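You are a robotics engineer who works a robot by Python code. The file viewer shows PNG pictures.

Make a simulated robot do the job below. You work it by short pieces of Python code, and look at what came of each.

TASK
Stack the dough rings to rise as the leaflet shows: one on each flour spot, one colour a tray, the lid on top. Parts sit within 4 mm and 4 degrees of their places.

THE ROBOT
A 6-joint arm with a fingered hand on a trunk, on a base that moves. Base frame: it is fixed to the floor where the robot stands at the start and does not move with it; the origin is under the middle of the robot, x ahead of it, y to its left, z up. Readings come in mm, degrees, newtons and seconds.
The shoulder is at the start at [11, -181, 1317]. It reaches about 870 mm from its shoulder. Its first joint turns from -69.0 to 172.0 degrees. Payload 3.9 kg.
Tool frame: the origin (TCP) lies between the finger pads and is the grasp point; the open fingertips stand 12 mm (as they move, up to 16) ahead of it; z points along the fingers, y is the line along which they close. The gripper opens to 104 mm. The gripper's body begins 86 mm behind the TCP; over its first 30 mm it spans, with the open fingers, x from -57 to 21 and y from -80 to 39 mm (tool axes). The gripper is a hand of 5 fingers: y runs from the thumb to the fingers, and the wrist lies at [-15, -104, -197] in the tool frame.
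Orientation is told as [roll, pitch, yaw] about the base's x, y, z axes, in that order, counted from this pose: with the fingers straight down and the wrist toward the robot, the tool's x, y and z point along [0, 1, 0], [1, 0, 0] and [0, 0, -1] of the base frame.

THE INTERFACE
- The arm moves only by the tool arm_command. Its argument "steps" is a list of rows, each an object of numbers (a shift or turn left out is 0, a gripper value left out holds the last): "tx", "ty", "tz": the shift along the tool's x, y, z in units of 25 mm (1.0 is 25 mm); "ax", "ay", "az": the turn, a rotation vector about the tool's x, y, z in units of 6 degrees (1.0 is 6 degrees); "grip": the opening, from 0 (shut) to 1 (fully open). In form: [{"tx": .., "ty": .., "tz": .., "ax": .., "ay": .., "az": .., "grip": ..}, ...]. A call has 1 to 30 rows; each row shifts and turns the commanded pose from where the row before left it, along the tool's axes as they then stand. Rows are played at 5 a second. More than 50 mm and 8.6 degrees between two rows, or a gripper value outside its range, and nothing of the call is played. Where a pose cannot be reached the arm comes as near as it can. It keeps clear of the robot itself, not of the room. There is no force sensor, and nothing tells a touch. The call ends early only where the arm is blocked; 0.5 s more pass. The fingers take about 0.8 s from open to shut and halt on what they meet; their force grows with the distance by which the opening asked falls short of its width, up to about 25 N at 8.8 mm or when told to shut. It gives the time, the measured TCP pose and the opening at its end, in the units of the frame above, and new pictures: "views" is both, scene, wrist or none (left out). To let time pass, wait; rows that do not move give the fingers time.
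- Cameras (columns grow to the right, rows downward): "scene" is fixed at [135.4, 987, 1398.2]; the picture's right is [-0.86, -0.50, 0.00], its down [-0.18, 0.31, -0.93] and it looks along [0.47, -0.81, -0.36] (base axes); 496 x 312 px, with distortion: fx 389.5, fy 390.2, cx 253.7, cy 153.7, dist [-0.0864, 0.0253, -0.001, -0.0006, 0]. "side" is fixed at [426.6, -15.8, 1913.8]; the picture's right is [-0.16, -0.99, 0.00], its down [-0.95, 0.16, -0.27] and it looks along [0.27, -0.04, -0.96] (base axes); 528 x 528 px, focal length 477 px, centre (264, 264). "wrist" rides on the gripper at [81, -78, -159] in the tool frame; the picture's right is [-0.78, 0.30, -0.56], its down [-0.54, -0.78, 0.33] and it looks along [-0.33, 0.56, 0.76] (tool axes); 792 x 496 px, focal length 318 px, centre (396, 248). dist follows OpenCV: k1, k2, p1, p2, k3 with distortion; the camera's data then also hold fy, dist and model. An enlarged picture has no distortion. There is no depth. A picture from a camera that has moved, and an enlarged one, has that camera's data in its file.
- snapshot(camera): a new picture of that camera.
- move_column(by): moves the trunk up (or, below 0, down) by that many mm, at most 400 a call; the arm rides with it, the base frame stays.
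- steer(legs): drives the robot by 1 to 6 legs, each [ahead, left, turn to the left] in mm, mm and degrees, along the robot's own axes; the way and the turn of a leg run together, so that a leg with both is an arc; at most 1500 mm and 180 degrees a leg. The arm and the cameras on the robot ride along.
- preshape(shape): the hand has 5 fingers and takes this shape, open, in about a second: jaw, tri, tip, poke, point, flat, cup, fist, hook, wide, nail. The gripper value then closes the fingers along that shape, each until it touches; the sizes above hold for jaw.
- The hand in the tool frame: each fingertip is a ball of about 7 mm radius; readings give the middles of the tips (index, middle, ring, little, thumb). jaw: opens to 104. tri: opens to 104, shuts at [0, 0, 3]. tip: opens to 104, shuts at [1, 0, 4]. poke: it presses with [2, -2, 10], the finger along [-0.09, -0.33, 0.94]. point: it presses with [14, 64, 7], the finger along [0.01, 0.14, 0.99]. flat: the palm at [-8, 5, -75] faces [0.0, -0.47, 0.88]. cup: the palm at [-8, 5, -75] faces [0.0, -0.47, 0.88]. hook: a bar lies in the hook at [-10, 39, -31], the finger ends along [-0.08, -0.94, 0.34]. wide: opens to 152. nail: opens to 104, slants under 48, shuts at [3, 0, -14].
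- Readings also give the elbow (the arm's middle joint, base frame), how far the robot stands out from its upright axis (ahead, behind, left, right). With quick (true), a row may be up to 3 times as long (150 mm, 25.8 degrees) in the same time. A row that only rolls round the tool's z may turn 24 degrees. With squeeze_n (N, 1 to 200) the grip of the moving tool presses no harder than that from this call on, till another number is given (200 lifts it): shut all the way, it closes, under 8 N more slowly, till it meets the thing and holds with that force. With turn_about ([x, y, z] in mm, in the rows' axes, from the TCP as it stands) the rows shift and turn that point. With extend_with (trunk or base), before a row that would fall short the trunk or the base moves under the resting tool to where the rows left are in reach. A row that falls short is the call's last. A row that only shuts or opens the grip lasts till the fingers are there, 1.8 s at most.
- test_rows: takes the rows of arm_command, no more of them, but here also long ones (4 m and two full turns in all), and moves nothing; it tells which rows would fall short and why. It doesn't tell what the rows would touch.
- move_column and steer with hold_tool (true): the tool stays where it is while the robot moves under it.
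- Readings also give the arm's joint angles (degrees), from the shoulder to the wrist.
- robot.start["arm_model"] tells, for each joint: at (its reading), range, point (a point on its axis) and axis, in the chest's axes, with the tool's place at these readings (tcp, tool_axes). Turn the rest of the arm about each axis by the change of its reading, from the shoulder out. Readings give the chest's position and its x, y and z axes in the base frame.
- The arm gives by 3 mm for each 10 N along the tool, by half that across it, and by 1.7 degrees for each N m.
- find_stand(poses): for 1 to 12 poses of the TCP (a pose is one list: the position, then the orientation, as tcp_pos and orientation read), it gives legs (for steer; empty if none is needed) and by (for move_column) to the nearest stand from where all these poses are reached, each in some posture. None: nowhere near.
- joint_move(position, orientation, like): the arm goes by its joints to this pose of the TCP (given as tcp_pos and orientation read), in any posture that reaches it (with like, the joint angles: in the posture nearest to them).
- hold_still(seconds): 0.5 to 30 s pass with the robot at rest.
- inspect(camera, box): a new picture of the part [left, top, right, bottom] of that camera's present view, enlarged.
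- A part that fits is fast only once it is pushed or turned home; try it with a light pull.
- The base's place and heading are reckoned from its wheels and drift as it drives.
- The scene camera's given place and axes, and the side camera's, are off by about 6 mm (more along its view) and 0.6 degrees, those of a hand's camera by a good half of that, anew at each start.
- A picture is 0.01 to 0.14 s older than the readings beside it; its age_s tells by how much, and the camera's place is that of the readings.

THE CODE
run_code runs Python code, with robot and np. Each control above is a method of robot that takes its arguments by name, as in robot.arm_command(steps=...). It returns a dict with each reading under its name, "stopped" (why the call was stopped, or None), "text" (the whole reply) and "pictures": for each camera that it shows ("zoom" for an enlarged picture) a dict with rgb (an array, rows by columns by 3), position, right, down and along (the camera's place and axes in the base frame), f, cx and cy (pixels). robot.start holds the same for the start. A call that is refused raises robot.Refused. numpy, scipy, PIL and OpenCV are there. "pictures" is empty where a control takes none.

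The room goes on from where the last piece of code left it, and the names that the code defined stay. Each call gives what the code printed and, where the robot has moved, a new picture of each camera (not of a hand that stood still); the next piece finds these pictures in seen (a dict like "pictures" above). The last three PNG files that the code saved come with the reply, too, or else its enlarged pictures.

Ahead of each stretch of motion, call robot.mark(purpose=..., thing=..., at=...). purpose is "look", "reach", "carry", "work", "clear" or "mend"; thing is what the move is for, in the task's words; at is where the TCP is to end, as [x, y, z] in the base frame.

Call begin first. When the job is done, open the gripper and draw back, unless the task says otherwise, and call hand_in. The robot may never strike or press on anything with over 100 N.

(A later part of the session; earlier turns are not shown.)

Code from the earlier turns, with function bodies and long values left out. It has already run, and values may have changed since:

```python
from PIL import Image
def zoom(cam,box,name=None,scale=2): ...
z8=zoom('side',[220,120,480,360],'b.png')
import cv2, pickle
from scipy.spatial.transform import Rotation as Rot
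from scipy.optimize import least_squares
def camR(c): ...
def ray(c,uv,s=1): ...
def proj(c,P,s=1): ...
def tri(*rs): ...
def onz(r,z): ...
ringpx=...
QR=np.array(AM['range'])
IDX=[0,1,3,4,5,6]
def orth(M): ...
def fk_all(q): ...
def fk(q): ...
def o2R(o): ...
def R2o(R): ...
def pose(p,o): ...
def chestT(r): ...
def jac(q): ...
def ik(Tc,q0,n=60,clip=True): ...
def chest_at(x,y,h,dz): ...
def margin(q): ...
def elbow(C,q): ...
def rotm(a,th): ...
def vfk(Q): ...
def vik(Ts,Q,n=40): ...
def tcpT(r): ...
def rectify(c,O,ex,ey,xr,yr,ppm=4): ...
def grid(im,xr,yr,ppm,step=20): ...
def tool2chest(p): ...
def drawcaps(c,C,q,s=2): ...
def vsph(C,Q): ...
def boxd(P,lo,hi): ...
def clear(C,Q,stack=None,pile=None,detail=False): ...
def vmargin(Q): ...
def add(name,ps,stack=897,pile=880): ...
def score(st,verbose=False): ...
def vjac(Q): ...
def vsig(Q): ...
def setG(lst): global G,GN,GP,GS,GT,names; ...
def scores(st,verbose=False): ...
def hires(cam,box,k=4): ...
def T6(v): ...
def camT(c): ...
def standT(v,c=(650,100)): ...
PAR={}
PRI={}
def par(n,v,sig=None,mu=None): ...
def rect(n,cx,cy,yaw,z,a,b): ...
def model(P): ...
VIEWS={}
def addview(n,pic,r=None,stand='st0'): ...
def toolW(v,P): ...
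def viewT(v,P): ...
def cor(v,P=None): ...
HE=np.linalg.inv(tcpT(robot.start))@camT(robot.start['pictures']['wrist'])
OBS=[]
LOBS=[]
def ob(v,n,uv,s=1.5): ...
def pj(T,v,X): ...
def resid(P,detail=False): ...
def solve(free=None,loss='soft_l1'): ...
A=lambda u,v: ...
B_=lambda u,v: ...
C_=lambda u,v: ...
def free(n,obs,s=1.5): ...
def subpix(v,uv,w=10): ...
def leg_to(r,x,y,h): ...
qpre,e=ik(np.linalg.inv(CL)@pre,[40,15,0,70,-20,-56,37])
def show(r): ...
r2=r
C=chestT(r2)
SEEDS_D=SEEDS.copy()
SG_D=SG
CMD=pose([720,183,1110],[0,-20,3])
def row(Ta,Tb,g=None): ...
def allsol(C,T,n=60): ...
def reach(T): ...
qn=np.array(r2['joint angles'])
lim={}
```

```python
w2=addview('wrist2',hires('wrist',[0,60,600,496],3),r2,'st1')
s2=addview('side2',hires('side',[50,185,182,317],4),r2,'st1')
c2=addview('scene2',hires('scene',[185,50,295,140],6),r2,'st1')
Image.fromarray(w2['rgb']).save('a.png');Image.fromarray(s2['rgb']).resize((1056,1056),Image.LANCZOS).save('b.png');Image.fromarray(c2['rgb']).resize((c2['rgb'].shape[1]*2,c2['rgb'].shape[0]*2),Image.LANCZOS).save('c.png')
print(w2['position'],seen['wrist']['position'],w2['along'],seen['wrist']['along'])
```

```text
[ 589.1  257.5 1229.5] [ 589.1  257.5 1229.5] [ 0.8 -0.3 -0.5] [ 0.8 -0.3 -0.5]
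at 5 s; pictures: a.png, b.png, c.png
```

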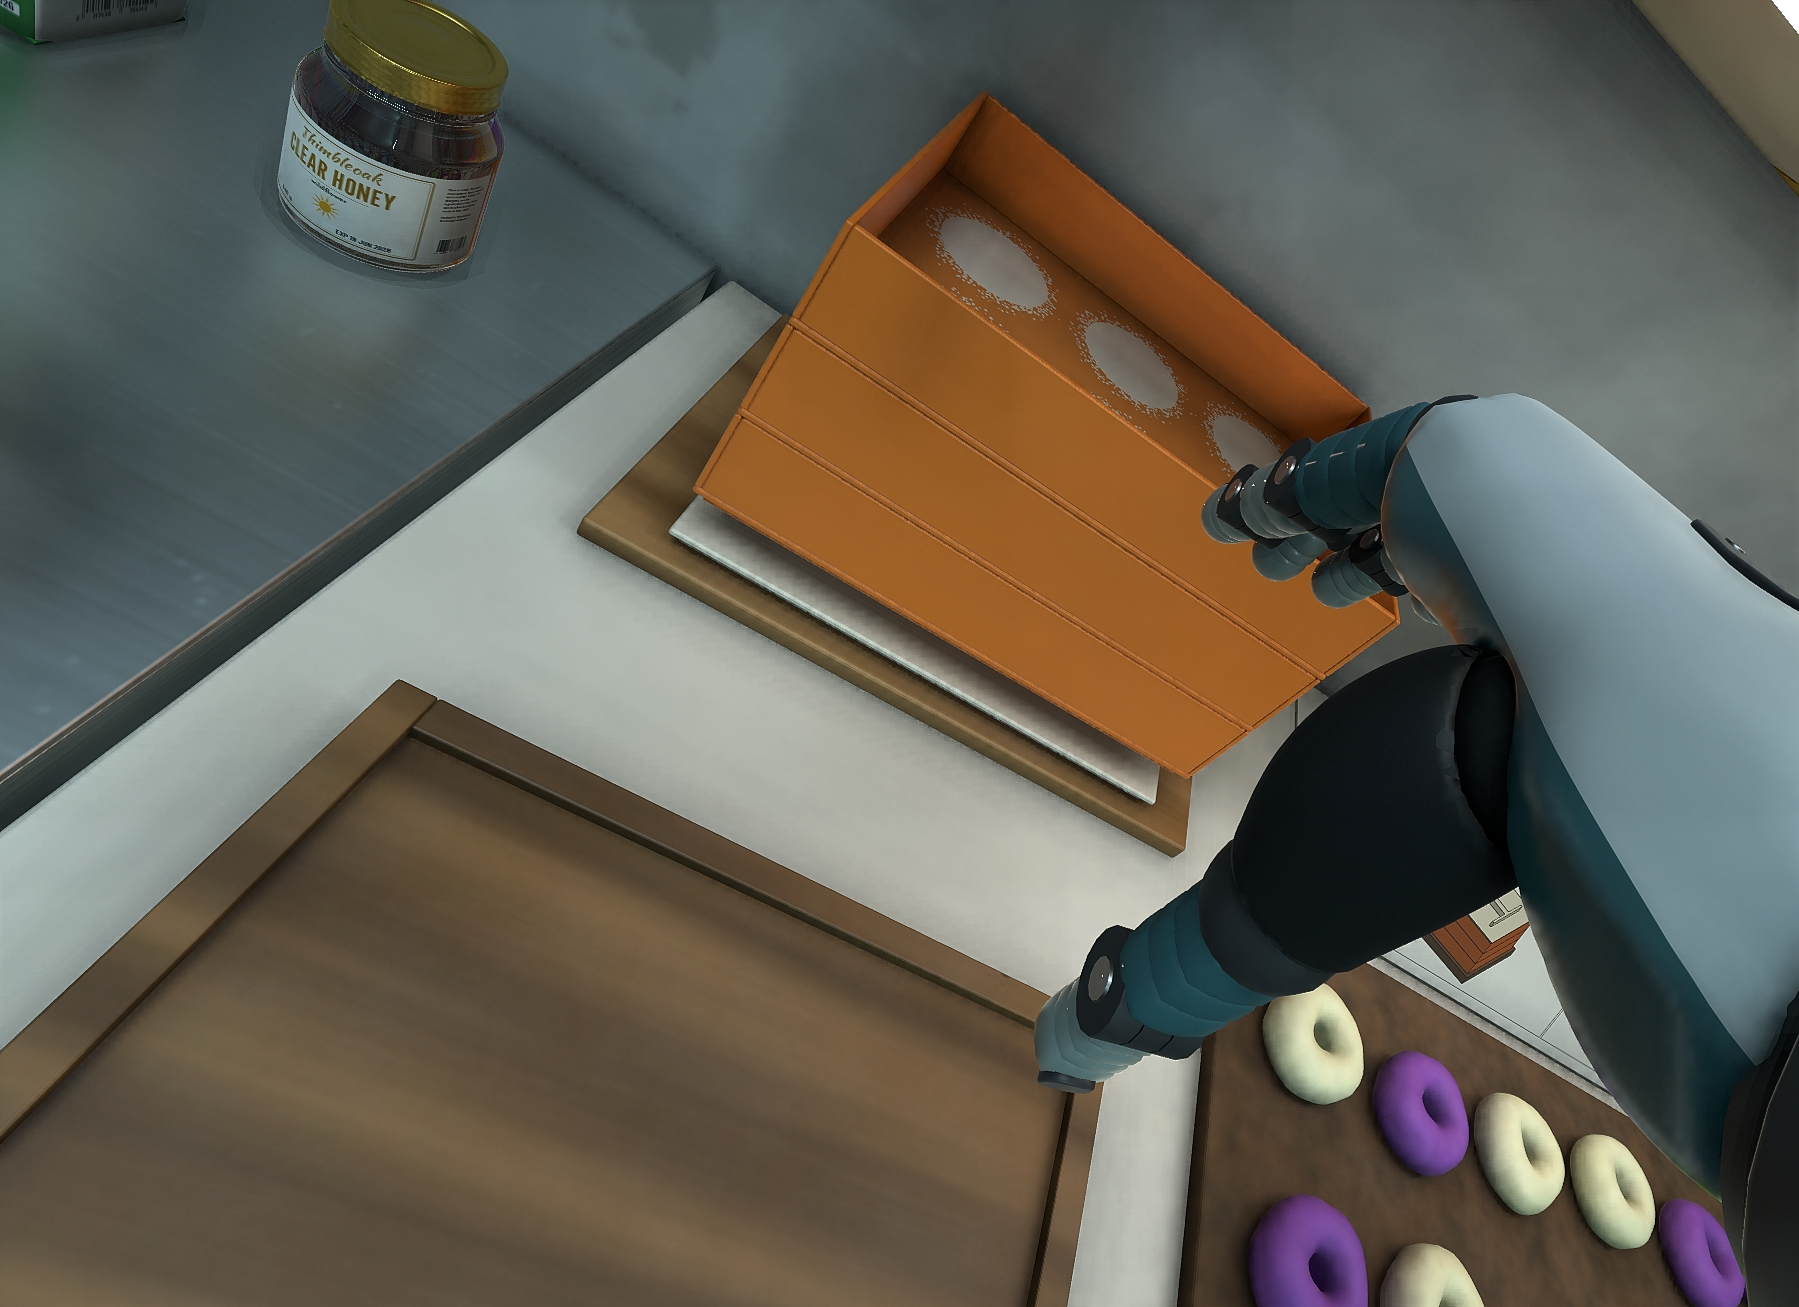

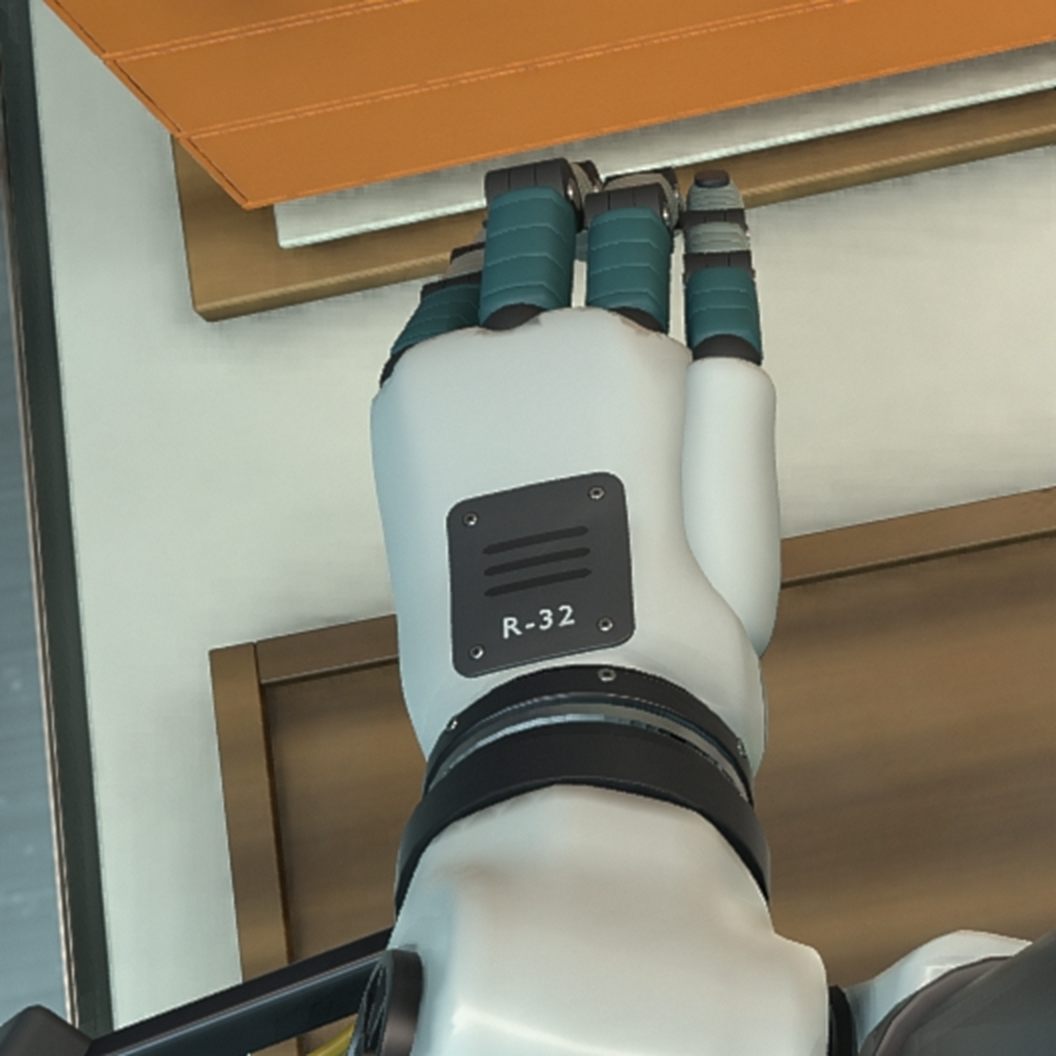

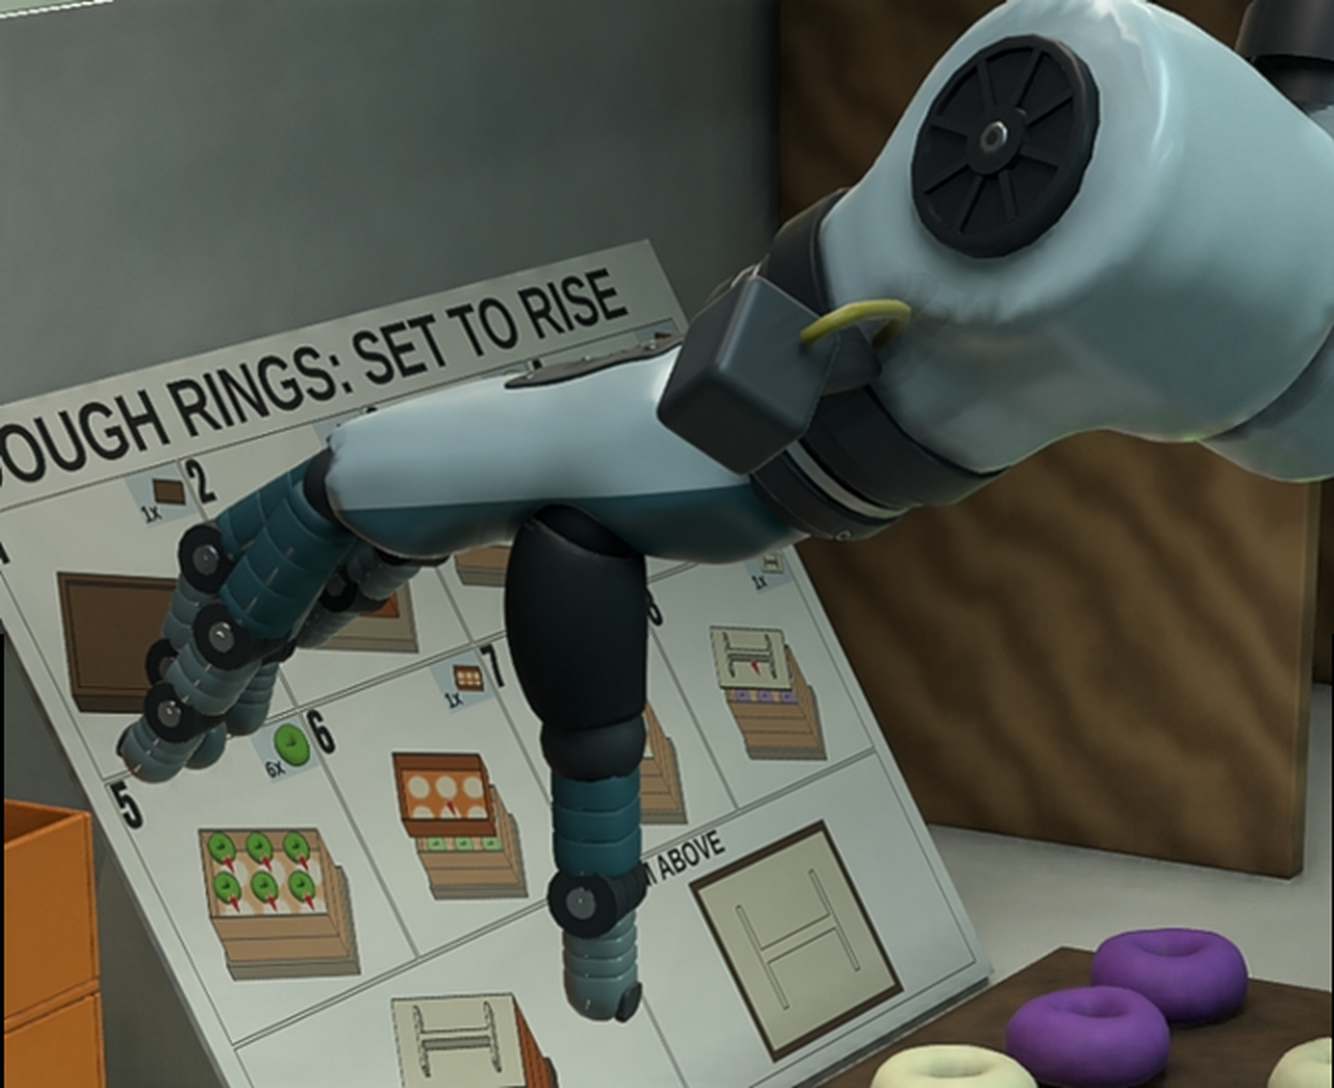

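```python
OBS[:]=[o for o in OBS if o[1]!='h_cap'];PAR.pop('h_cap');PRI.pop('h_cap')
for k in '012':
    par('n'+k,np.zeros(6),[1,1,1,.12,.12,.12])
    for c in ('wrist','side','scene'):VIEWS[c+k]['noise']='n'+k
for n,uv in dict(boFL=(297,370),boBL=(632,281),boFR=(570,987),biFL=(335,391),biFR=(591,965),pdFL=(728,262),t3FL=(1008,144),t3BL=(1135,112),t3BR=(1342,486)).items(): ob('wrist1',n,uv,2)
for n,uv in dict(boBL=(397,680),biBL=(414,726),pdFL=(582,521),pdFR=(1185,850),t3FL=(848,220),t3BL=(987,91),t3BR=(1370,408),t3FR=(1400,620),t0FR=(1190,779),t0FL=(695,491)).items(): ob('wrist2',n,uv,2.5)
for n,uv in dict(t0FL=(323,444),t0FR=(791,346)).items(): ob('side0',n,uv)
for n,uv in dict(t0FL=(332,707),t0FR=(558,578),t0BL=(136,652)).items(): ob('scene0',n,uv)
h=lambda u,v:(u/2,v/2)
free('h_s1',[('side0',B_(574,556)),('side1',h(275,372)),('side2',h(470,519)),('scene1',h(352,499))],1)
free('h_s2',[('side0',B_(638,545)),('side1',h(373,266)),('side2',h(597,493))],1)
free('h_s3',[('side0',B_(672,616)),('side1',h(440,346)),('side2',h(606,624))],1)
free('h_s4',[('side0',B_(607,628)),('side1',h(341,458)),('side2',h(477,652)),('scene1',h(440,430))],1)
free('h_pip',[('wrist0',(1286,650)),('scene1',h(204,798)),('scene2',h(221,635))],1.5)
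free('h_dip',[('wrist0',(1233,671)),('scene1',h(171,880)),('scene2',h(168,713))],1.5)
free('h_tip',[('wrist0',(1101,1156)),('scene1',h(532,833)),('scene2',h(580,902))],1.5)
free('h_fl',[('wrist0',(1838,1201)),('scene1',h(573,451))],1.5)
ob('scene1','h_th',h(535,889),2);ob('scene1','h_ix',h(148,922),2);ob('scene2','h_th',h(599,988),2);ob('scene2','h_ix',h(154,752),2)
ob('wrist0','h_ix',(1231,694),4);ob('wrist0','h_th',(1076,1222),5)
SD=solve()
for k in PAR:
    if k[:2] not in('p_','f_'):print(k,PAR[k].round(2).tolist(),SD[k].round(2).tolist())
print([d for d in resid(PAR,True) if np.abs(d[2]).max()>2])
HEn=np.eye(4);HEn[:3,:3]=HE[:3,:3];HEn[:3,3]=[81,-78,-159]
for k in '012':
    v=VIEWS['wrist'+k];D=np.linalg.inv(v['tcp'])@v['T'];print(k,D[:3,3],np.degrees(Rot.from_matrix(D[:3,:3]@HE[:3,:3].T).as_rotvec()).round(2).tolist())
```

```text
cost 135999.3 n 399
scene [57.99, -66.81, -922.85, 0.6, 3.45, 14.95] [52.51, 31.4, 161.9, 0.54, 1.62, 1.96]
side [0.15, -0.84, 3.06, 0.22, 3.93, -1.83] [3.79, 3.8, 6.97, 0.26, 0.57, 1.11]
wrist [19.38, 7.12, 25.21, -3.2, 4.02, -1.93] [7.04, 4.36, 7.76, 0.85, 0.69, 0.91]
base [652.9, 152.75, 5.75, 891.16, 210.27, 356.71, 184.16, 334.68] [8.16, 19.64, 1.25, 8.55, 2.27, 32.08, 2.06, 32.11]
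board [737.06, -342.09, 2.88, 875.8, 337.22, 509.85] [8.38, 11.87, 1.16, 8.67, 3.41, 4.69]
pile [976.87, 150.3, 9.16, 1285.81] [44.51, 18.26, 4.08, 37.81]
tray [364.44, 271.99, 3.0, 67.18] [93.78, 18.11, 2.0, 7.45]
pad [969.23, 194.39, 0.22, 1022.55, 287.11, 470.89] [48.68, 19.27, 1.32, 32.74, 94.77, 33.56]
st0 [-0.0, -0.0, -0.0] [0.3, 0.3, 0.02]
h_th [-0.38, -60.21, 45.72] [0.32, 0.58, 82.05]
h_ix [5.39, 56.94, 37.49] [0.36, 1.17, 25.04]
st1 [-274.74, -89.27, 55.18] [371.77, 61.42, 60.88]
n0 [0.0, -0.0, 0.01, -0.0, 0.0, -0.0] [1.0, 1.0, 1.0, 0.12, 0.12, 0.12]
n1 [-133.85, 14.49, -354.07, -12.44, 15.95, 35.61] [365.64, 19.55, 87.39, 9.52, 5.91, 60.1]
n2 [-156.45, 187.79, -2420.53, 116.1, 155.5, 9.26] [528.99, 234.67, 669.71, 89.34, 49.18, 9.95]
h_s1 [-581144.39, -220652.42, 590311.98] [1008.9, 1116.97, 575.55]
h_s2 [210.13, 41.01, -844.2] [6.78, 4.6, 108.21]
h_s3 [209.9, 39.36, -909.43] [48.56, 13.68, 143.15]
h_s4 [-592308.24, -236538.46, 617341.87] [946.27, 1075.26, 496.87]
h_pip [-30071.2, -112651.35, -6930.23] [7060.22, 1884.51, 6909.5]
h_dip [-23120.18, -82860.54, -7374.82] [4861.95, 1291.61, 5208.93]
h_tip [-172333.07, -116854.18, 87571.28] [5663.67, 6309.24, 2747.7]
h_fl [-361770.85, 116752.65, 56398.57] [3068.93, 9217.62, 597.67]
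[('side0', 'boFL', array([-121.8,   60.5])), ('side0', 'boFR', array([24.9, -0.6])), ('side0', 'boBR', array([ 3. , -1.7])), ('side0', 'boBL', array([-139.7,   43. ])), ('side0', 'biFL', array([-126.2,   56.5])), ('side0', 'biFR', array([26.1, -1.4])), ('side0', 'biBR', array([ 8.7, -1.8])), ('side0', 'biBL', array([-140.1,   44.5])), ('side0', 'bdFL', array([8.8, 0.2])), ('side0', 'bdBL', array([ 1.4, -2.7])), ('side0', 'bdBR', array([ 1.8, 13.4])), ('side0', 't3FL', array([-222.9,  -34.6])), ('side0', 't3FR', array([   2.3, -104.2])), ('side0', 'pdFL', array([-434.6,   -3. ])), ('scene0', 'boFL', array([ -7.7, -69.6])), ('scene0', 'boFR', array([-128.1,  -23.5])), ('scene0', 'boBR', array([-29.6,  43.5])), ('scene0', 'boBL', array([110.7,  23.9])), ('scene0', 'biBR', array([-29.9,  36.6])), ('scene0', 'biFR', array([-114.2,  -23. ])), ('scene0', 'bdFL', array([-157.4,  -26.6])), ('scene0', 'bdBL', array([-10.7,  69.4])), ('scene0', 'bdBR', array([-147.3,   80.1])), ('scene0', 't3FL', array([159.1,  -9.7])), ('scene0', 't3FR', array([-0. , 12.5])), ('scene0', 't3BR', array([-53.8,  78.5])), ('scene0', 't3BL', array([99.9, 70.2])), ('scene0', 'pdFL', array([103.1, -14.6])), ('scene0', 'pdFR', array([ 15.8, -22.9])), ('scene0', 'pdBL', array([129.9,  49.9])), ('wrist0', 'boFR', array([-1.1,  3.2])), ('wrist0', 'bdBL', array([ -1.8, -58.5])), ('wrist0', 'bdBR', array([-4.2,  3.1])), ('side0', 'p_fa1', array([5.5, 1.3])), ('scene0', 'p_fa1', array([-106.2,  126.1])), ('side0', 'p_fa2', array([ 3.5, 13.1])), ('scene0', 'p_fa2', array([-124.9,  114.5])), ('wrist0', 'p_fa2', array([ 1.1, -3.5])), ('side0', 'p_fa3', array([ 1.6, 14.1])), ('scene0', 'p_fa3', array([-123.6,   82.9])), ('wrist0', 'p_fa3', array([ 2.2, -2.1])), ('side0', 'p_fa4', array([ 4.3, 14. ])), ('scene0', 'p_fa4',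 array([-100.2,   85.3])), ('wrist0', 'p_fa4', array([ 1.2, -4.6])), ('side0', 'p_lfL', array([19.2,  1.7])), ('scene0', 'p_lfL', array([-21.5,  86.3])), ('side0', 'p_lfR', array([ 1.6, 11.2])), ('scene0', 'p_lfR', array([-135.5,   77.6])), ('wrist0', 'p_lfR', array([ 2.1, -2.4])), ('scene0', 'p_lfT', array([-91.7, 195.9])), ('scene0', 'p_aw1', array([ 17.7, 220. ])), ('scene0', 'p_aw2', array([-72.3, 167.7])), ('scene0', 'h_th', array([-406.9,   90.6])), ('scene0', 'h_ix', array([-333.8,  113.6])), ('side0', 'f_0', array([ 2.6, -2.3])), ('wrist0', 'f_0', array([-6.4, -0.4])), ('side0', 'f_1', array([ 3.2, -0.3])), ('wrist0', 'f_1', array([-3.1, -1.7])), ('side0', 'f_2', array([ 0.5, -6.5])), ('side0', 'f_4', array([-3.4, -1. ])), ('side0', 'f_5', array([  1.9, -12.8])), ('wrist0', 'f_5', array([-2.2, -0.2])), ('wrist1', 'boFL', array([109.6,  73.4])), ('wrist1', 'boBL', array([-22.1, 136. ])), ('wrist1', 'boFR', array([ -32. , -120.2])), ('wrist1', 'biFL', array([89.1, 61.4])), ('wrist1', 'biFR', array([ -42.1, -119.9])), ('wrist1', 'pdFL', array([-10.6,   3.7])), ('wrist1', 't3FL', array([-71.2,  68.8])), ('wrist1', 't3BL', array([79. , 80.2])), ('wrist1', 't3BR', array([106.7, -17.5])), ('wrist2', 'boBL', array([386.2, 295.4])), ('wrist2', 'biBL', array([362.9, 246.5])), ('wrist2', 'pdFL', array([264. , 490.1])), ('wrist2', 'pdFR', array([-378.2,  -40.6])), ('wrist2', 't3FL', array([  2.1, 754.5])), ('wrist2', 't3BL', array([ 24.2, 840.1])), ('wrist2', 't3BR', array([-364.2,  401.4])), ('wrist2', 't3FR', array([-554.3,  218.2])), ('wrist2', 't0FR', array([-375.6,   47.2])), ('wrist2', 't0FL', array([123.2, 461.2])), ('side0', 't0FL', array([-123.4,   55.2])), ('scene0', 't0FL', array([185.7, -65. ])), ('scene0', 't0FR', array([ 32.4, -25.4])), ('scene0', 't0BL', array([126.4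,  19.9])), ('side0', 'h_s1', array([1284.3,  440. ])), ('side1', 'h_s1', array([1143.5, -532.4])), ('side2', 'h_s1', array([-2310.8,     5.7])), ('scene1', 'h_s1', array([  34.2, 1712.4])), ('side0', 'h_s2', array([-795.7,   18.3])), ('side1', 'h_s2', array([ 47.3, -40.4])), ('side2', 'h_s2', array([-124.4,  122.6])), ('side0', 'h_s3', array([-840.6, -117.6])), ('side1', 'h_s3', array([-5.6, 19. ])), ('side2', 'h_s3', array([-148.9,    1.1])), ('side0', 'h_s4', array([1215.9,  397.3])), ('side1', 'h_s4', array([1116.4, -545.3])), ('side2', 'h_s4', array([-2299.4,    -7. ])), ('scene1', 'h_s4', array([  23. , 1760.2])), ('wrist0', 'h_pip', array([    5.6, -1802.9])), ('scene1', 'h_pip', array([1237.1, -498.3])), ('scene2', 'h_pip', array([163.,   2.])), ('wrist0', 'h_dip', array([    4.1, -1764.6])), ('scene1', 'h_dip', array([1200. , -577.6])), ('scene2', 'h_dip', array([228.4,   1.8])), ('wrist0', 'h_tip', array([ 577.5, 2287.4])), ('scene1', 'h_tip', array([ 23.6, 643.9])), ('scene2', 'h_tip', array([ 1792.8, -2115.3])), ('wrist0', 'h_fl', array([329.9, -16.8])), ('scene1', 'h_fl', array([-1893.2,  1163.8])), ('scene1', 'h_th', array([ -98.2, -221.4])), ('scene1', 'h_ix', array([  18.4, -227.6])), ('scene2', 'h_th', array([   59.5, -3684. ])), ('scene2', 'h_ix', array([  335.2, -3833.3])), ('wrist0', 'h_ix', array([-235.1,  -28.5])), ('wrist0', 'h_th', array([-334.8,  -22.6]))]
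0 [  83.5  -78.1 -159.7] [0.0, 0.0, 0.0]
1 [  81.5  -78.2 -159. ] [0.06, 0.17, -0.06]
2 [  82.1  -79.6 -158.8] [0.14, 0.13, -0.16]
at 5 s; pictures: none, as the robot has not moved
```

```python
for k in PAR: PAR[k]=PRI[k][0].copy()
def toolray(vn,uv):
    v=VIEWS[vn];o,d=ray(cor(v),uv);Ti=np.linalg.inv(toolW(v,PAR));return Ti[:3,:3]@o+Ti[:3,3],Ti[:3,:3]@d
for k in list(PAR):
    if k.startswith('h_') and k not in('h_th','h_ix'):
        par(k,tri(*[toolray(o[0],o[2]) for o in OBS if o[1]==k])[0],200)
SD=solve()
def report(th=2):
    for k in PAR:
        if k[:2] not in('p_','f_') and k in SD:print(k,PAR[k].round(2).tolist(),SD[k].round(2).tolist())
    print([(d[0],d[1],d[2].tolist()) for d in resid(PAR,True) if len(d[2])==2 and np.abs(d[2]).max()>th])
report()
```

```text
cost 65.4 n 399
scene [0.93, 2.51, 0.83, -0.01, -0.22, -0.35] [2.91, 1.75, 3.89, 0.08, 0.13, 0.1]
side [-1.16, -0.96, 2.53, 0.01, 0.32, 0.24] [1.83, 1.84, 2.59, 0.09, 0.09, 0.14]
wrist [-0.25, 0.91, -6.05, -0.14, -0.05, 0.08] [0.65, 0.72, 1.09, 0.12, 0.12, 0.12]
base [677.8, 195.78, 1.84, 888.87, 208.35, 288.2, 183.51, 262.5] [1.69, 1.93, 0.16, 1.2, 0.86, 1.05, 0.86, 1.0]
board [739.32, -264.83, 1.27, 870.25, 337.92, 497.88] [1.71, 1.77, 0.15, 1.39, 1.32, 1.78]
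pile [1001.36, 189.18, 3.39, 1056.73] [2.41, 2.4, 0.2, 1.17]
tray [189.11, 268.36, 3.0, 49.93] [1.25, 1.02, 2.0, 0.29]
pad [1000.23, 189.38, 3.26, 870.08, 208.25, 328.44] [2.56, 2.43, 0.23, 1.53, 1.9, 1.36]
st0 [-0.0, -0.01, -0.0] [0.3, 0.3, 0.02]
h_th [-0.24, -59.51, 2.41] [0.29, 0.29, 0.29]
h_ix [5.71, 58.33, 2.68] [0.29, 0.29, 0.29]
st1 [0.42, -0.19, -0.11] [1.58, 1.86, 0.16]
n0 [-0.06, -0.02, -0.23, -0.09, -0.04, 0.02] [0.97, 0.96, 0.79, 0.09, 0.09, 0.11]
n1 [-0.12, 0.28, -0.1, 0.04, 0.04, -0.01] [0.79, 0.82, 0.68, 0.09, 0.09, 0.1]
n2 [-0.08, -0.32, 0.03, 0.06, 0.01, 0.01] [0.79, 0.81, 0.7, 0.09, 0.09, 0.1]
h_s1 [-1.42, 0.18, -115.08] [0.91, 0.61, 0.9]
h_s2 [-25.78, 0.03, -114.92] [0.93, 0.63, 1.22]
h_s3 [-25.7, -24.43, -133.11] [0.94, 0.64, 1.22]
h_s4 [-1.49, -24.56, -133.5] [0.92, 0.62, 0.92]
h_pip [15.63, 44.36, -35.74] [0.9, 0.75, 0.86]
h_dip [13.62, 53.09, -11.43] [0.91, 0.75, 0.89]
h_tip [9.71, -52.9, -18.71] [0.91, 0.6, 0.97]
h_fl [14.33, -57.96, -129.72] [1.55, 0.69, 0.95]
[('scene0', 'biFR', [3.2, -0.6]), ('scene0', 'p_fa1', [-0.8, 3.7]), ('wrist1', 'boFR', [9.5, 25.1]), ('wrist1', 'biFR', [-2.9, -3.0]), ('wrist2', 'boBL', [2.2, 0.2]), ('wrist2', 'biBL', [-2.0, 2.2]), ('wrist2', 't3FL', [1.8, 2.2]), ('wrist2', 't3FR', [0.1, 2.2]), ('wrist2', 't0FR', [-3.9, -0.4]), ('wrist0', 'h_th', [-1.4, -5.2])]
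at 5 s; pictures: none, as the robot has not moved
```

```python
from scipy.ndimage import map_coordinates, gaussian_filter1d
OBS[:]=[o for o in OBS if (o[0],o[1]) not in [('wrist1','boFR'),('scene0','p_fa1'),('scene0','biFR')]]
def samp(im,xy):
    return cv2.remap(im,(xy[...,0]-0.5).astype(np.float32),(xy[...,1]-0.5).astype(np.float32),cv2.INTER_LINEAR,borderMode=cv2.BORDER_REPLICATE).astype(np.float32)
def edgefind(im,p,nrm,w=5,tl=5,mode='rgb',fn=None,sign=0):
    s=np.arange(-w-3,w+3.01,0.25);tg=np.array([-nrm[1],nrm[0]]);t=np.arange(-tl,tl+1)
    pr=samp(im,p+s[:,None,None]*nrm+t[None,:,None]*tg).mean(1)
    if fn is not None: pr=fn(pr)[:,None]
    g=gaussian_filter1d(pr,3.2,axis=0,order=1)*4
    g=np.linalg.norm(g,axis=1) if sign==0 else sign*g[:,0]
    gi=np.where(np.abs(s)<=w,g,-1e9);i=gi.argmax()
    if abs(s[i])>=w-0.01: return None,0
    d=0.5*(g[i-1]-g[i+1])/(g[i-1]-2*g[i]+g[i+1]+1e-9)
    return p+(s[i]+0.25*d)*nrm,g[i]
def edgepts(v,A3,B3,t0=0.06,t1=0.94,n=12,w=5,gmin=2.5,c=None,**kw):
    c=c or cor(v);P=proj(c,A3+np.linspace(t0,t1,n)[:,None]*(B3-A3));d=P[-1]-P[0];d/=np.linalg.norm(d);nr=np.array([-d[1],d[0]]);out=[]
    H,Wd=v['rgb'].shape[:2]
    for p in P:
        if not(12<p[0]<Wd-12 and 12<p[1]<H-12):continue
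        q,g=edgefind(v['rgb'],p,nr,w,**kw)
        if q is not None and g>gmin:out.append(q)
    out=np.array(out).reshape(-1,2)
    if len(out)>=4:
        e=(out-P[0])@nr;tt=(out-P[0])@d
        from scipy.stats import theilslopes
        k,b=theilslopes(e,tt,method='joint')[:2];out=out[np.abs(e-k*tt-b)<1.2]
    return out
def lob(vn,a,b,t0=0.06,t1=0.94,w=4,s=1.5,n=8):
    M=model(PAR);p=edgepts(VIEWS[vn],M[a],M[b],t0,t1,n,w)
    if len(p)>=3:LOBS.append((vn,a,b,p,s))
LOBS.clear()
for vn,es in {'side0':['boFL-boBL','boBL-boBR','biFL-biFR','biFR-biBR','bdFL-bdBL','bdBL-bdBR','bdBR-bdFR','t3FL-t3FR','t0FL-t0FR','t3FL-t0FL'],
 'scene0':['boBL-boBR','boBR-boFR','biBL-biBR','biBR-biFR','bdBL-bdBR','t3BL-t3BR','t3BR-t3FR','t3BL-t0BL','t3FR-t0FR','t0FL-t0FR','t0FL-t0BL'],
 'wrist0':['bdFL-bdBL','bdBL-bdBR'],
 'wrist1':['boFL-boBL','biFL-biBL','t3FL-t3BL','t3BL-t3BR'],
 'wrist2':['boFL-boBL','biFL-biBL','t3FL-t3BL','t3BL-t3BR','t3FL-t0FL','t0FL-t0FR','t3FR-t0FR']}.items():
    for e in es: lob(vn,*e.split('-'))
lob('wrist2','boBL','boBR',0.08,0.8);lob('wrist2','boBR','boFR',0.25,0.6);lob('wrist1','boFR','boBR',0.05,0.55)
SD=solve();report()
for d in resid(PAR,True):
    if '-' in d[1]:print(d[0],d[1],len(d[2]),round(d[2].mean(),1),round(d[2].std(),1))
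```

```text
cost 64.4 n 646
scene [1.53, 3.71, 0.61, 0.08, -0.26, -0.32] [2.92, 1.59, 3.87, 0.07, 0.13, 0.08]
side [-0.38, 0.44, 3.13, 0.12, 0.3, 0.29] [1.69, 1.69, 2.56, 0.08, 0.08, 0.14]
wrist [-0.56, 1.48, -5.56, -0.05, 0.04, 0.15] [0.62, 0.68, 1.04, 0.11, 0.1, 0.12]
base [678.34, 195.0, 1.82, 889.58, 209.4, 289.15, 184.79, 263.76] [1.65, 1.88, 0.15, 1.14, 0.75, 0.93, 0.74, 0.87]
board [740.06, -265.27, 1.24, 870.67, 338.62, 498.28] [1.65, 1.67, 0.15, 1.31, 1.2, 1.63]
pile [1002.05, 188.85, 3.33, 1057.33] [2.33, 2.34, 0.16, 1.07]
tray [189.69, 269.42, 3.0, 50.12] [0.87, 0.9, 2.0, 0.2]
pad [1001.35, 188.72, 3.25, 870.34, 208.5, 328.53] [2.53, 2.39, 0.23, 1.47, 1.86, 1.35]
st0 [0.01, -0.0, -0.0] [0.3, 0.3, 0.02]
h_th [-0.23, -59.5, 2.4] [0.29, 0.29, 0.29]
h_ix [5.71, 58.35, 2.68] [0.29, 0.29, 0.29]
st1 [0.53, -0.62, -0.09] [1.56, 1.84, 0.15]
n0 [-0.02, 0.11, 0.12, -0.06, -0.04, 0.03] [0.96, 0.97, 0.75, 0.08, 0.08, 0.11]
n1 [-0.04, 0.25, -0.26, 0.04, 0.06, 0.0] [0.78, 0.81, 0.67, 0.08, 0.08, 0.09]
n2 [-0.13, -0.15, -0.22, -0.01, -0.0, -0.01] [0.79, 0.8, 0.68, 0.08, 0.08, 0.09]
h_s1 [-1.7, 0.11, -114.91] [0.87, 0.6, 0.89]
h_s2 [-26.04, -0.06, -114.74] [0.88, 0.62, 1.21]
h_s3 [-25.93, -24.53, -132.92] [0.89, 0.63, 1.21]
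h_s4 [-1.75, -24.65, -133.34] [0.88, 0.6, 0.91]
h_pip [15.37, 44.44, -35.36] [0.89, 0.76, 0.87]
h_dip [13.37, 53.22, -11.09] [0.91, 0.76, 0.9]
h_tip [9.77, -52.92, -18.6] [0.9, 0.59, 0.96]
h_fl [14.28, -58.23, -129.13] [1.5, 0.68, 0.94]
[('side0', 't3FL', [-4.4, -0.2]), ('scene0', 'biBR', [-1.6, -2.1]), ('scene0', 't3FL', [-2.3, 0.6]), ('wrist0', 'biFR', [1.1, 2.3]), ('wrist0', 'bdFL', [1.1, -2.3]), ('scene0', 'h_ix', [-1.9, 2.4]), ('wrist1', 'biFL', [-1.5, -2.2]), ('wrist1', 't3BL', [-1.5, -2.4]), ('wrist2', 'biBL', [-3.3, 0.2]), ('wrist2', 't3BL', [-3.0, -1.5]), ('wrist2', 't3FR', [0.4, 2.9]), ('wrist2', 't0FR', [-4.6, 1.5]), ('wrist2', 't0FL', [-4.2, 1.4]), ('side0', 't0FR', [2.3, -0.1]), ('wrist0', 'h_th', [-0.9, -4.9])]
side0 boFL-boBL 8 0.0 0.1
side0 boBL-boBR 8 0.2 0.1
side0 biFL-biFR 8 0.6 0.2
side0 biFR-biBR 8 0.8 0.3
side0 bdFL-bdBL 8 -0.6 0.0
side0 bdBL-bdBR 8 -0.2 0.0
side0 bdBR-bdFR 8 -0.2 0.2
side0 t3FL-t3FR 5 -2.3 0.3
side0 t0FL-t0FR 8 0.1 0.2
side0 t3FL-t0FL 8 0.8 0.1
scene0 boBL-boBR 8 -0.2 0.0
scene0 boBR-boFR 8 0.3 0.1
scene0 biBL-biBR 8 0.2 0.1
scene0 biBR-biFR 8 0.2 0.1
scene0 t3BL-t3BR 8 -0.2 0.1
scene0 t3BR-t3FR 7 0.4 0.5
scene0 t3BL-t0BL 8 0.2 0.1
scene0 t3FR-t0FR 8 -0.0 0.4
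scene0 t0FL-t0FR 5 2.0 0.4
scene0 t0FL-t0BL 7 1.3 0.2
wrist0 bdFL-bdBL 8 0.1 0.1
wrist0 bdBL-bdBR 7 -0.4 0.1
wrist1 boFL-boBL 8 -0.1 0.1
wrist1 biFL-biBL 8 -0.2 0.1
wrist1 t3FL-t3BL 8 0.0 0.1
wrist1 t3BL-t3BR 8 -0.0 0.1
wrist2 boFL-boBL 5 -0.1 0.0
wrist2 biFL-biBL 3 -0.7 0.1
wrist2 t3FL-t3BL 8 -0.1 0.2
wrist2 t3BL-t3BR 8 0.5 0.3
wrist2 t3FL-t0FL 5 0.6 0.1
wrist2 t0FL-t0FR 7 0.4 0.1
wrist2 t3FR-t0FR 6 -0.3 0.3
wrist2 boBL-boBR 8 -0.6 0.1
wrist2 boBR-boFR 4 -0.6 0.1
at 5 s; pictures: none, as the robot has not moved
```

```python
def white(pr): return pr[...,2]-0.6*pr[...,0]
def spotpts(v,cen,R=31,w=9,c=None,n=48):
    c=c or cor(v);out=[]
    for a in np.linspace(0,2*np.pi,n,endpoint=False):
        e=np.array([np.cos(a),np.sin(a),0]);t=np.array([-e[1],e[0],0])
        P=proj(c,[cen+R*e,cen+R*e+t,cen+(R+1)*e]);d=P[1]-P[0];d/=np.linalg.norm(d);nr=np.array([-d[1],d[0]])
        if nr@(P[2]-P[0])<0:nr=-nr
        q,g=edgefind(v['rgb'],P[0],nr,w,3,fn=white,sign=-1)
        if q is not None and g>6:out.append(q)
    return np.array(out)
def pileT(P=None,z=None):
    p=PAR['pile'];T=np.eye(4);T[:3,:3]=Rot.from_euler('z',p[2],degrees=True).as_matrix();T[:3,3]=[p[0],p[1],p[3]];return T
Tp=pileT();ims=[]
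for vn in ('side0','wrist2','scene0'):
    im=rectify(cor(VIEWS[vn]),Tp[:3,3]+[0,0,-44],-Tp[:3,1],-Tp[:3,0],(-150,150),(-105,105),3);ims.append(grid(im,(-150,150),(-105,105),3,20))
Image.fromarray(np.vstack(ims)).save('a.png')
zf=zoom('scene',[88,172,170,224],'b.png');zg=zoom('scene',[140,150,222,202],'c.png')
```

```text
at 5 s; pictures: a.png, b.png, c.png
```

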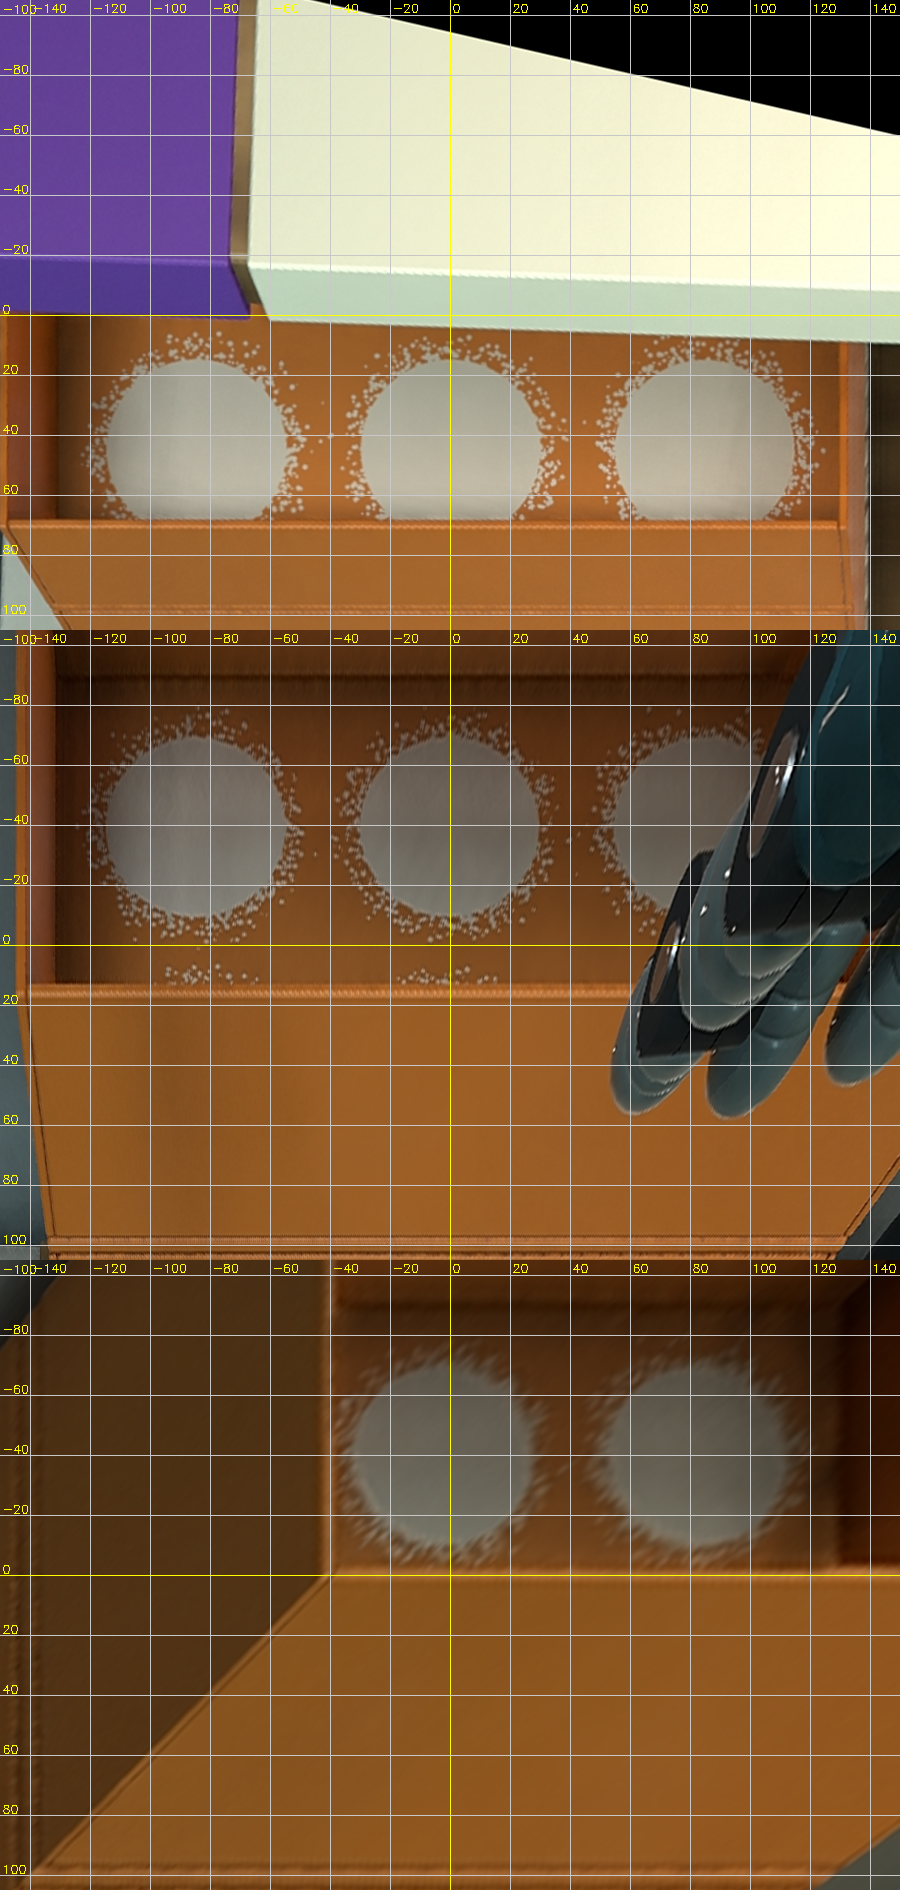

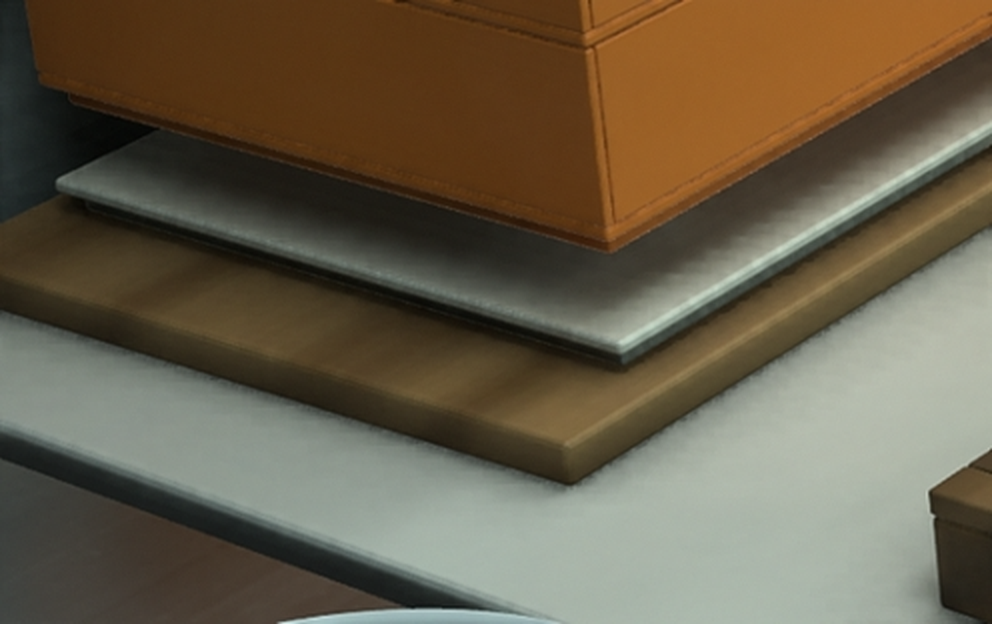

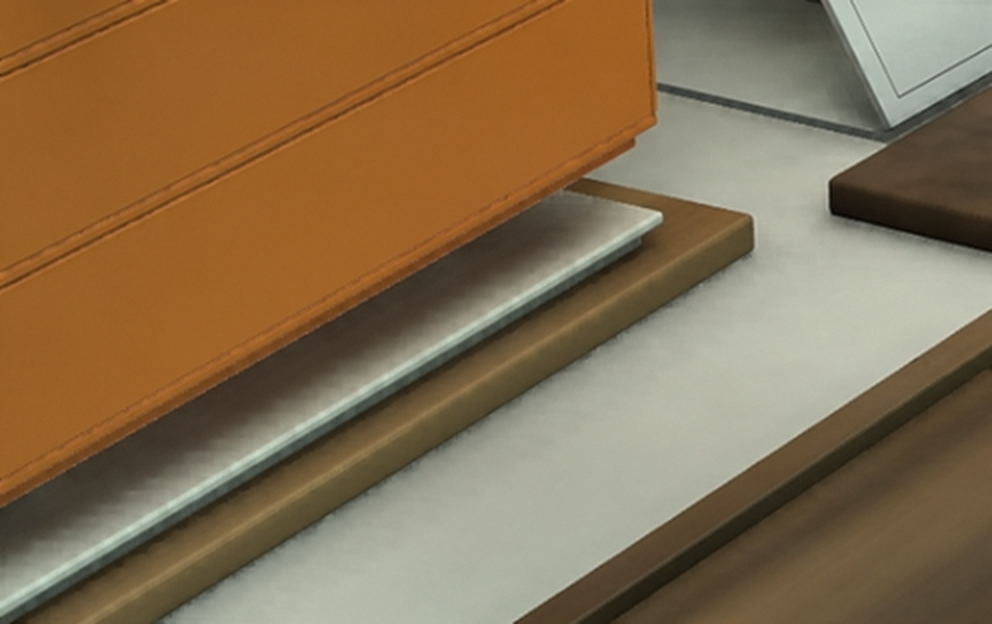

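```python
def asview(p,cam):
    p=dict(p);p['cam']=cam;p['T']=camT(p);return cor(p)
cf,cg=asview(zf,'scene'),asview(zg,'scene')
Tpi=np.linalg.inv(pileT())
def inset(c,uv,sx,sy):
    o,d=ray(c,uv,2);o=Tpi[:3,:3]@o+Tpi[:3,3];d=Tpi[:3,:3]@d
    t=(sy*o[1]-sx*o[0]-40)/(sx*d[0]-sy*d[1]);X=o+t*d;return X
print('BL tray',inset(cf,(41,85),1,1),'foot',inset(cf,(69,106),1,1),'lid',inset(cf,(56,186),1,1),'lidfoot',inset(cf,(85,209),1,1))
print('FR tray',inset(cg,(657,122),-1,-1),'foot',inset(cg,(636,146),-1,-1),'lid top',inset(cg,(662,213),-1,-1),'lid bot',inset(cg,(662,221),-1,-1),'lidfoot',inset(cg,(641,246),-1,-1))
# spots
SP_=[]
for vn,ids in (('side0',[(-1,1),(-1,0),(-1,-1)]),('wrist2',[(1,1),(1,0)]),('scene0',[(1,0),(1,-1)]),('wrist1',[(1,1),(1,0)])):
    for i,j in ids:
        cen=(pileT()@[42.5*i,85*j,-46.5,1])[:3];SP_.append((vn,i,j,spotpts(VIEWS[vn],cen,30,4)))
def f_(x):
    R=[]
    for vn,i,j,p in SP_:
        c=cor(VIEWS[vn]);X=np.array([onz(ray(c,u),PAR['pile'][3]+x[0]) for u in p]);X=X@Tpi[:3,:3].T+Tpi[:3,3]
        R.append(np.hypot(X[:,0]-x[1]*i-x[4],X[:,1]-x[2]*j-x[5])-x[3])
    return np.concatenate(R)
s=least_squares(f_,[-46.5,42.5,85,30,0,0],loss='cauchy',f_scale=0.3);print(s.x.round(2).tolist(),np.median(np.abs(s.fun)),[len(a[3]) for a in SP_])
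# rings: silhouette of a torus with elliptic section
def torus_sil(c,cen,R,a,b,n=36,axis=None):
    th=np.linspace(0,2*np.pi,72,endpoint=False);ph=np.linspace(-np.pi/2,np.pi/2,25)
    rr=R+a*np.cos(ph);X=np.stack([np.outer(np.cos(th),rr),np.outer(np.sin(th),rr),np.outer(np.ones(72),b*np.sin(ph))],-1).reshape(-1,3)
    if axis is not None:X=X@axis.T
    P=proj(c,X+cen);al=np.linspace(0,2*np.pi,n,endpoint=False);N=np.c_[np.cos(al),np.sin(al)];S=P@N.T
    return P[S.argmax(0)],N,S.max(0)
COLFN={'W':lambda p:p.sum(-1)/3,'G':lambda p:p[...,1]-0.5*(p[...,0]+p[...,2]),'P':lambda p:p[...,2]-p[...,1]}
def ringobs(c,col,cen,shape,w=6,gmin=3,n=36,axis=None):
    P,N,_=torus_sil(c,cen,*shape,n=n,axis=axis);out=[]
    for k in range(len(P)):
        if not(10<P[k,0]<c['rgb'].shape[1]-10 and 10<P[k,1]<c['rgb'].shape[0]-10):continue
        q,g=edgefind(c['rgb'],P[k],N[k],w,2,fn=COLFN[col],sign=-1)
        if q is not None and g>gmin:out.append((k,q@N[k]))
    return np.array(out).reshape(-1,2)
cs,cc,cw=cor(VIEWS['side0']),cor(VIEWS['scene0']),cor(VIEWS['wrist0'])
z8c=asview(z8,'side');RINGS=[]
for col,u,v in ringpx:
    cen=onz(ray(z8c,(u,v),2),883);x=np.r_[cen,17,11,12]
    for it in range(2):
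        O=[(c,ringobs(c,col,x[:3],x[3:],w=7 if it==0 else 4)) for c in (cs,cc,cw)]
        def g_(y):
            return np.concatenate([(torus_sil(c,y[:3],*y[3:])[2][o[:,0].astype(int)]-o[:,1])*np.linalg.norm(c['position']-y[:3])/c['f'] for c,o in O if len(o)]+[[(y[4]-11)*0.5]])
        s=least_squares(g_,x,loss='cauchy',f_scale=0.5);x=s.x
    RINGS.append((col,x));print(col,x,'D',round(2*(x[3]+x[4]),1),[len(o) for c,o in O],round(np.median(np.abs(s.fun)),2))
```

```text
BL tray [  94.5  134.5 -148.9] foot [  90.5  130.5 -155.5] lid [  94.8  134.8 -177.1] lidfoot [  90.6  130.6 -184.5]
FR tray [ -94.5 -134.5 -148.5] foot [ -90.1 -130.1 -155. ] lid top [ -94.5 -134.5 -176.1] lid bot [ -94.4 -134.4 -178.6] lidfoot [ -90.  -130.  -185.4]
[-45.04, 42.99, 84.75, 30.19, -1.18, 0.06] 0.2578616126118405 [40, 39, 38, 46, 48, 48, 48, 40, 38]
W [833.9 -66.1 884.1  17.5  10.9  12.5] D 56.8 [36, 33, 36] 0.43
P [ 828.9 -142.7  883.8   17.4   11.    12.5] D 56.8 [36, 36, 36] 0.49
W [ 837.4 -220.4  883.6   17.5   10.8   12.7] D 56.7 [36, 31, 36] 0.41
W [ 846.2 -304.5  883.6   17.3   11.1   13.1] D 56.7 [36, 30, 36] 0.23
P [ 837.1 -384.9  884.    17.8   10.7   12.1] D 56.9 [36, 36, 36] 0.45
P [ 845.3 -461.5  884.8   17.6   10.7   12. ] D 56.7 [36, 28, 26] 0.42
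P [734.6 -66.5 884.   17.5  10.9  12.5] D 56.8 [36, 36, 36] 0.33
W [ 739.4 -143.3  883.9   17.8   10.6   12.5] D 56.8 [36, 31, 36] 0.35
G [ 719.7 -230.6  884.    17.7   10.9   12.5] D 57.1 [36, 36, 36] 0.43
G [ 699.2 -305.2  884.4   17.6   10.8   12. ] D 56.8 [36, 32, 34] 0.27
W [ 736.3 -382.3  883.6   17.    11.5   12.8] D 57.0 [36, 31, 19] 0.46
G [ 745.3 -461.4  884.1   17.6   10.8   12.3] D 56.8 [36, 29, 0] 0.31
G [639.8 -67.4 884.   17.5  10.8  12.6] D 56.7 [36, 36, 36] 0.39
G [ 620.4 -152.7  883.8   18.6    9.9   12.4] D 57.0 [36, 36, 36] 0.37
G [ 631.6 -227.3  884.    17.1   11.2   12.9] D 56.6 [36, 31, 36] 0.39
P [ 633.4 -305.2  883.9   17.1   11.2   12.3] D 56.6 [36, 31, 19] 0.29
P [ 643.2 -383.9  883.4   17.2   11.1   12.7] D 56.7 [36, 28, 2] 0.33
W [ 645.9 -464.4  882.7   17.1   11.4   12.7] D 56.9 [36, 32, 8] 0.54
at 5 s; pictures: none, as the robot has not moved
```

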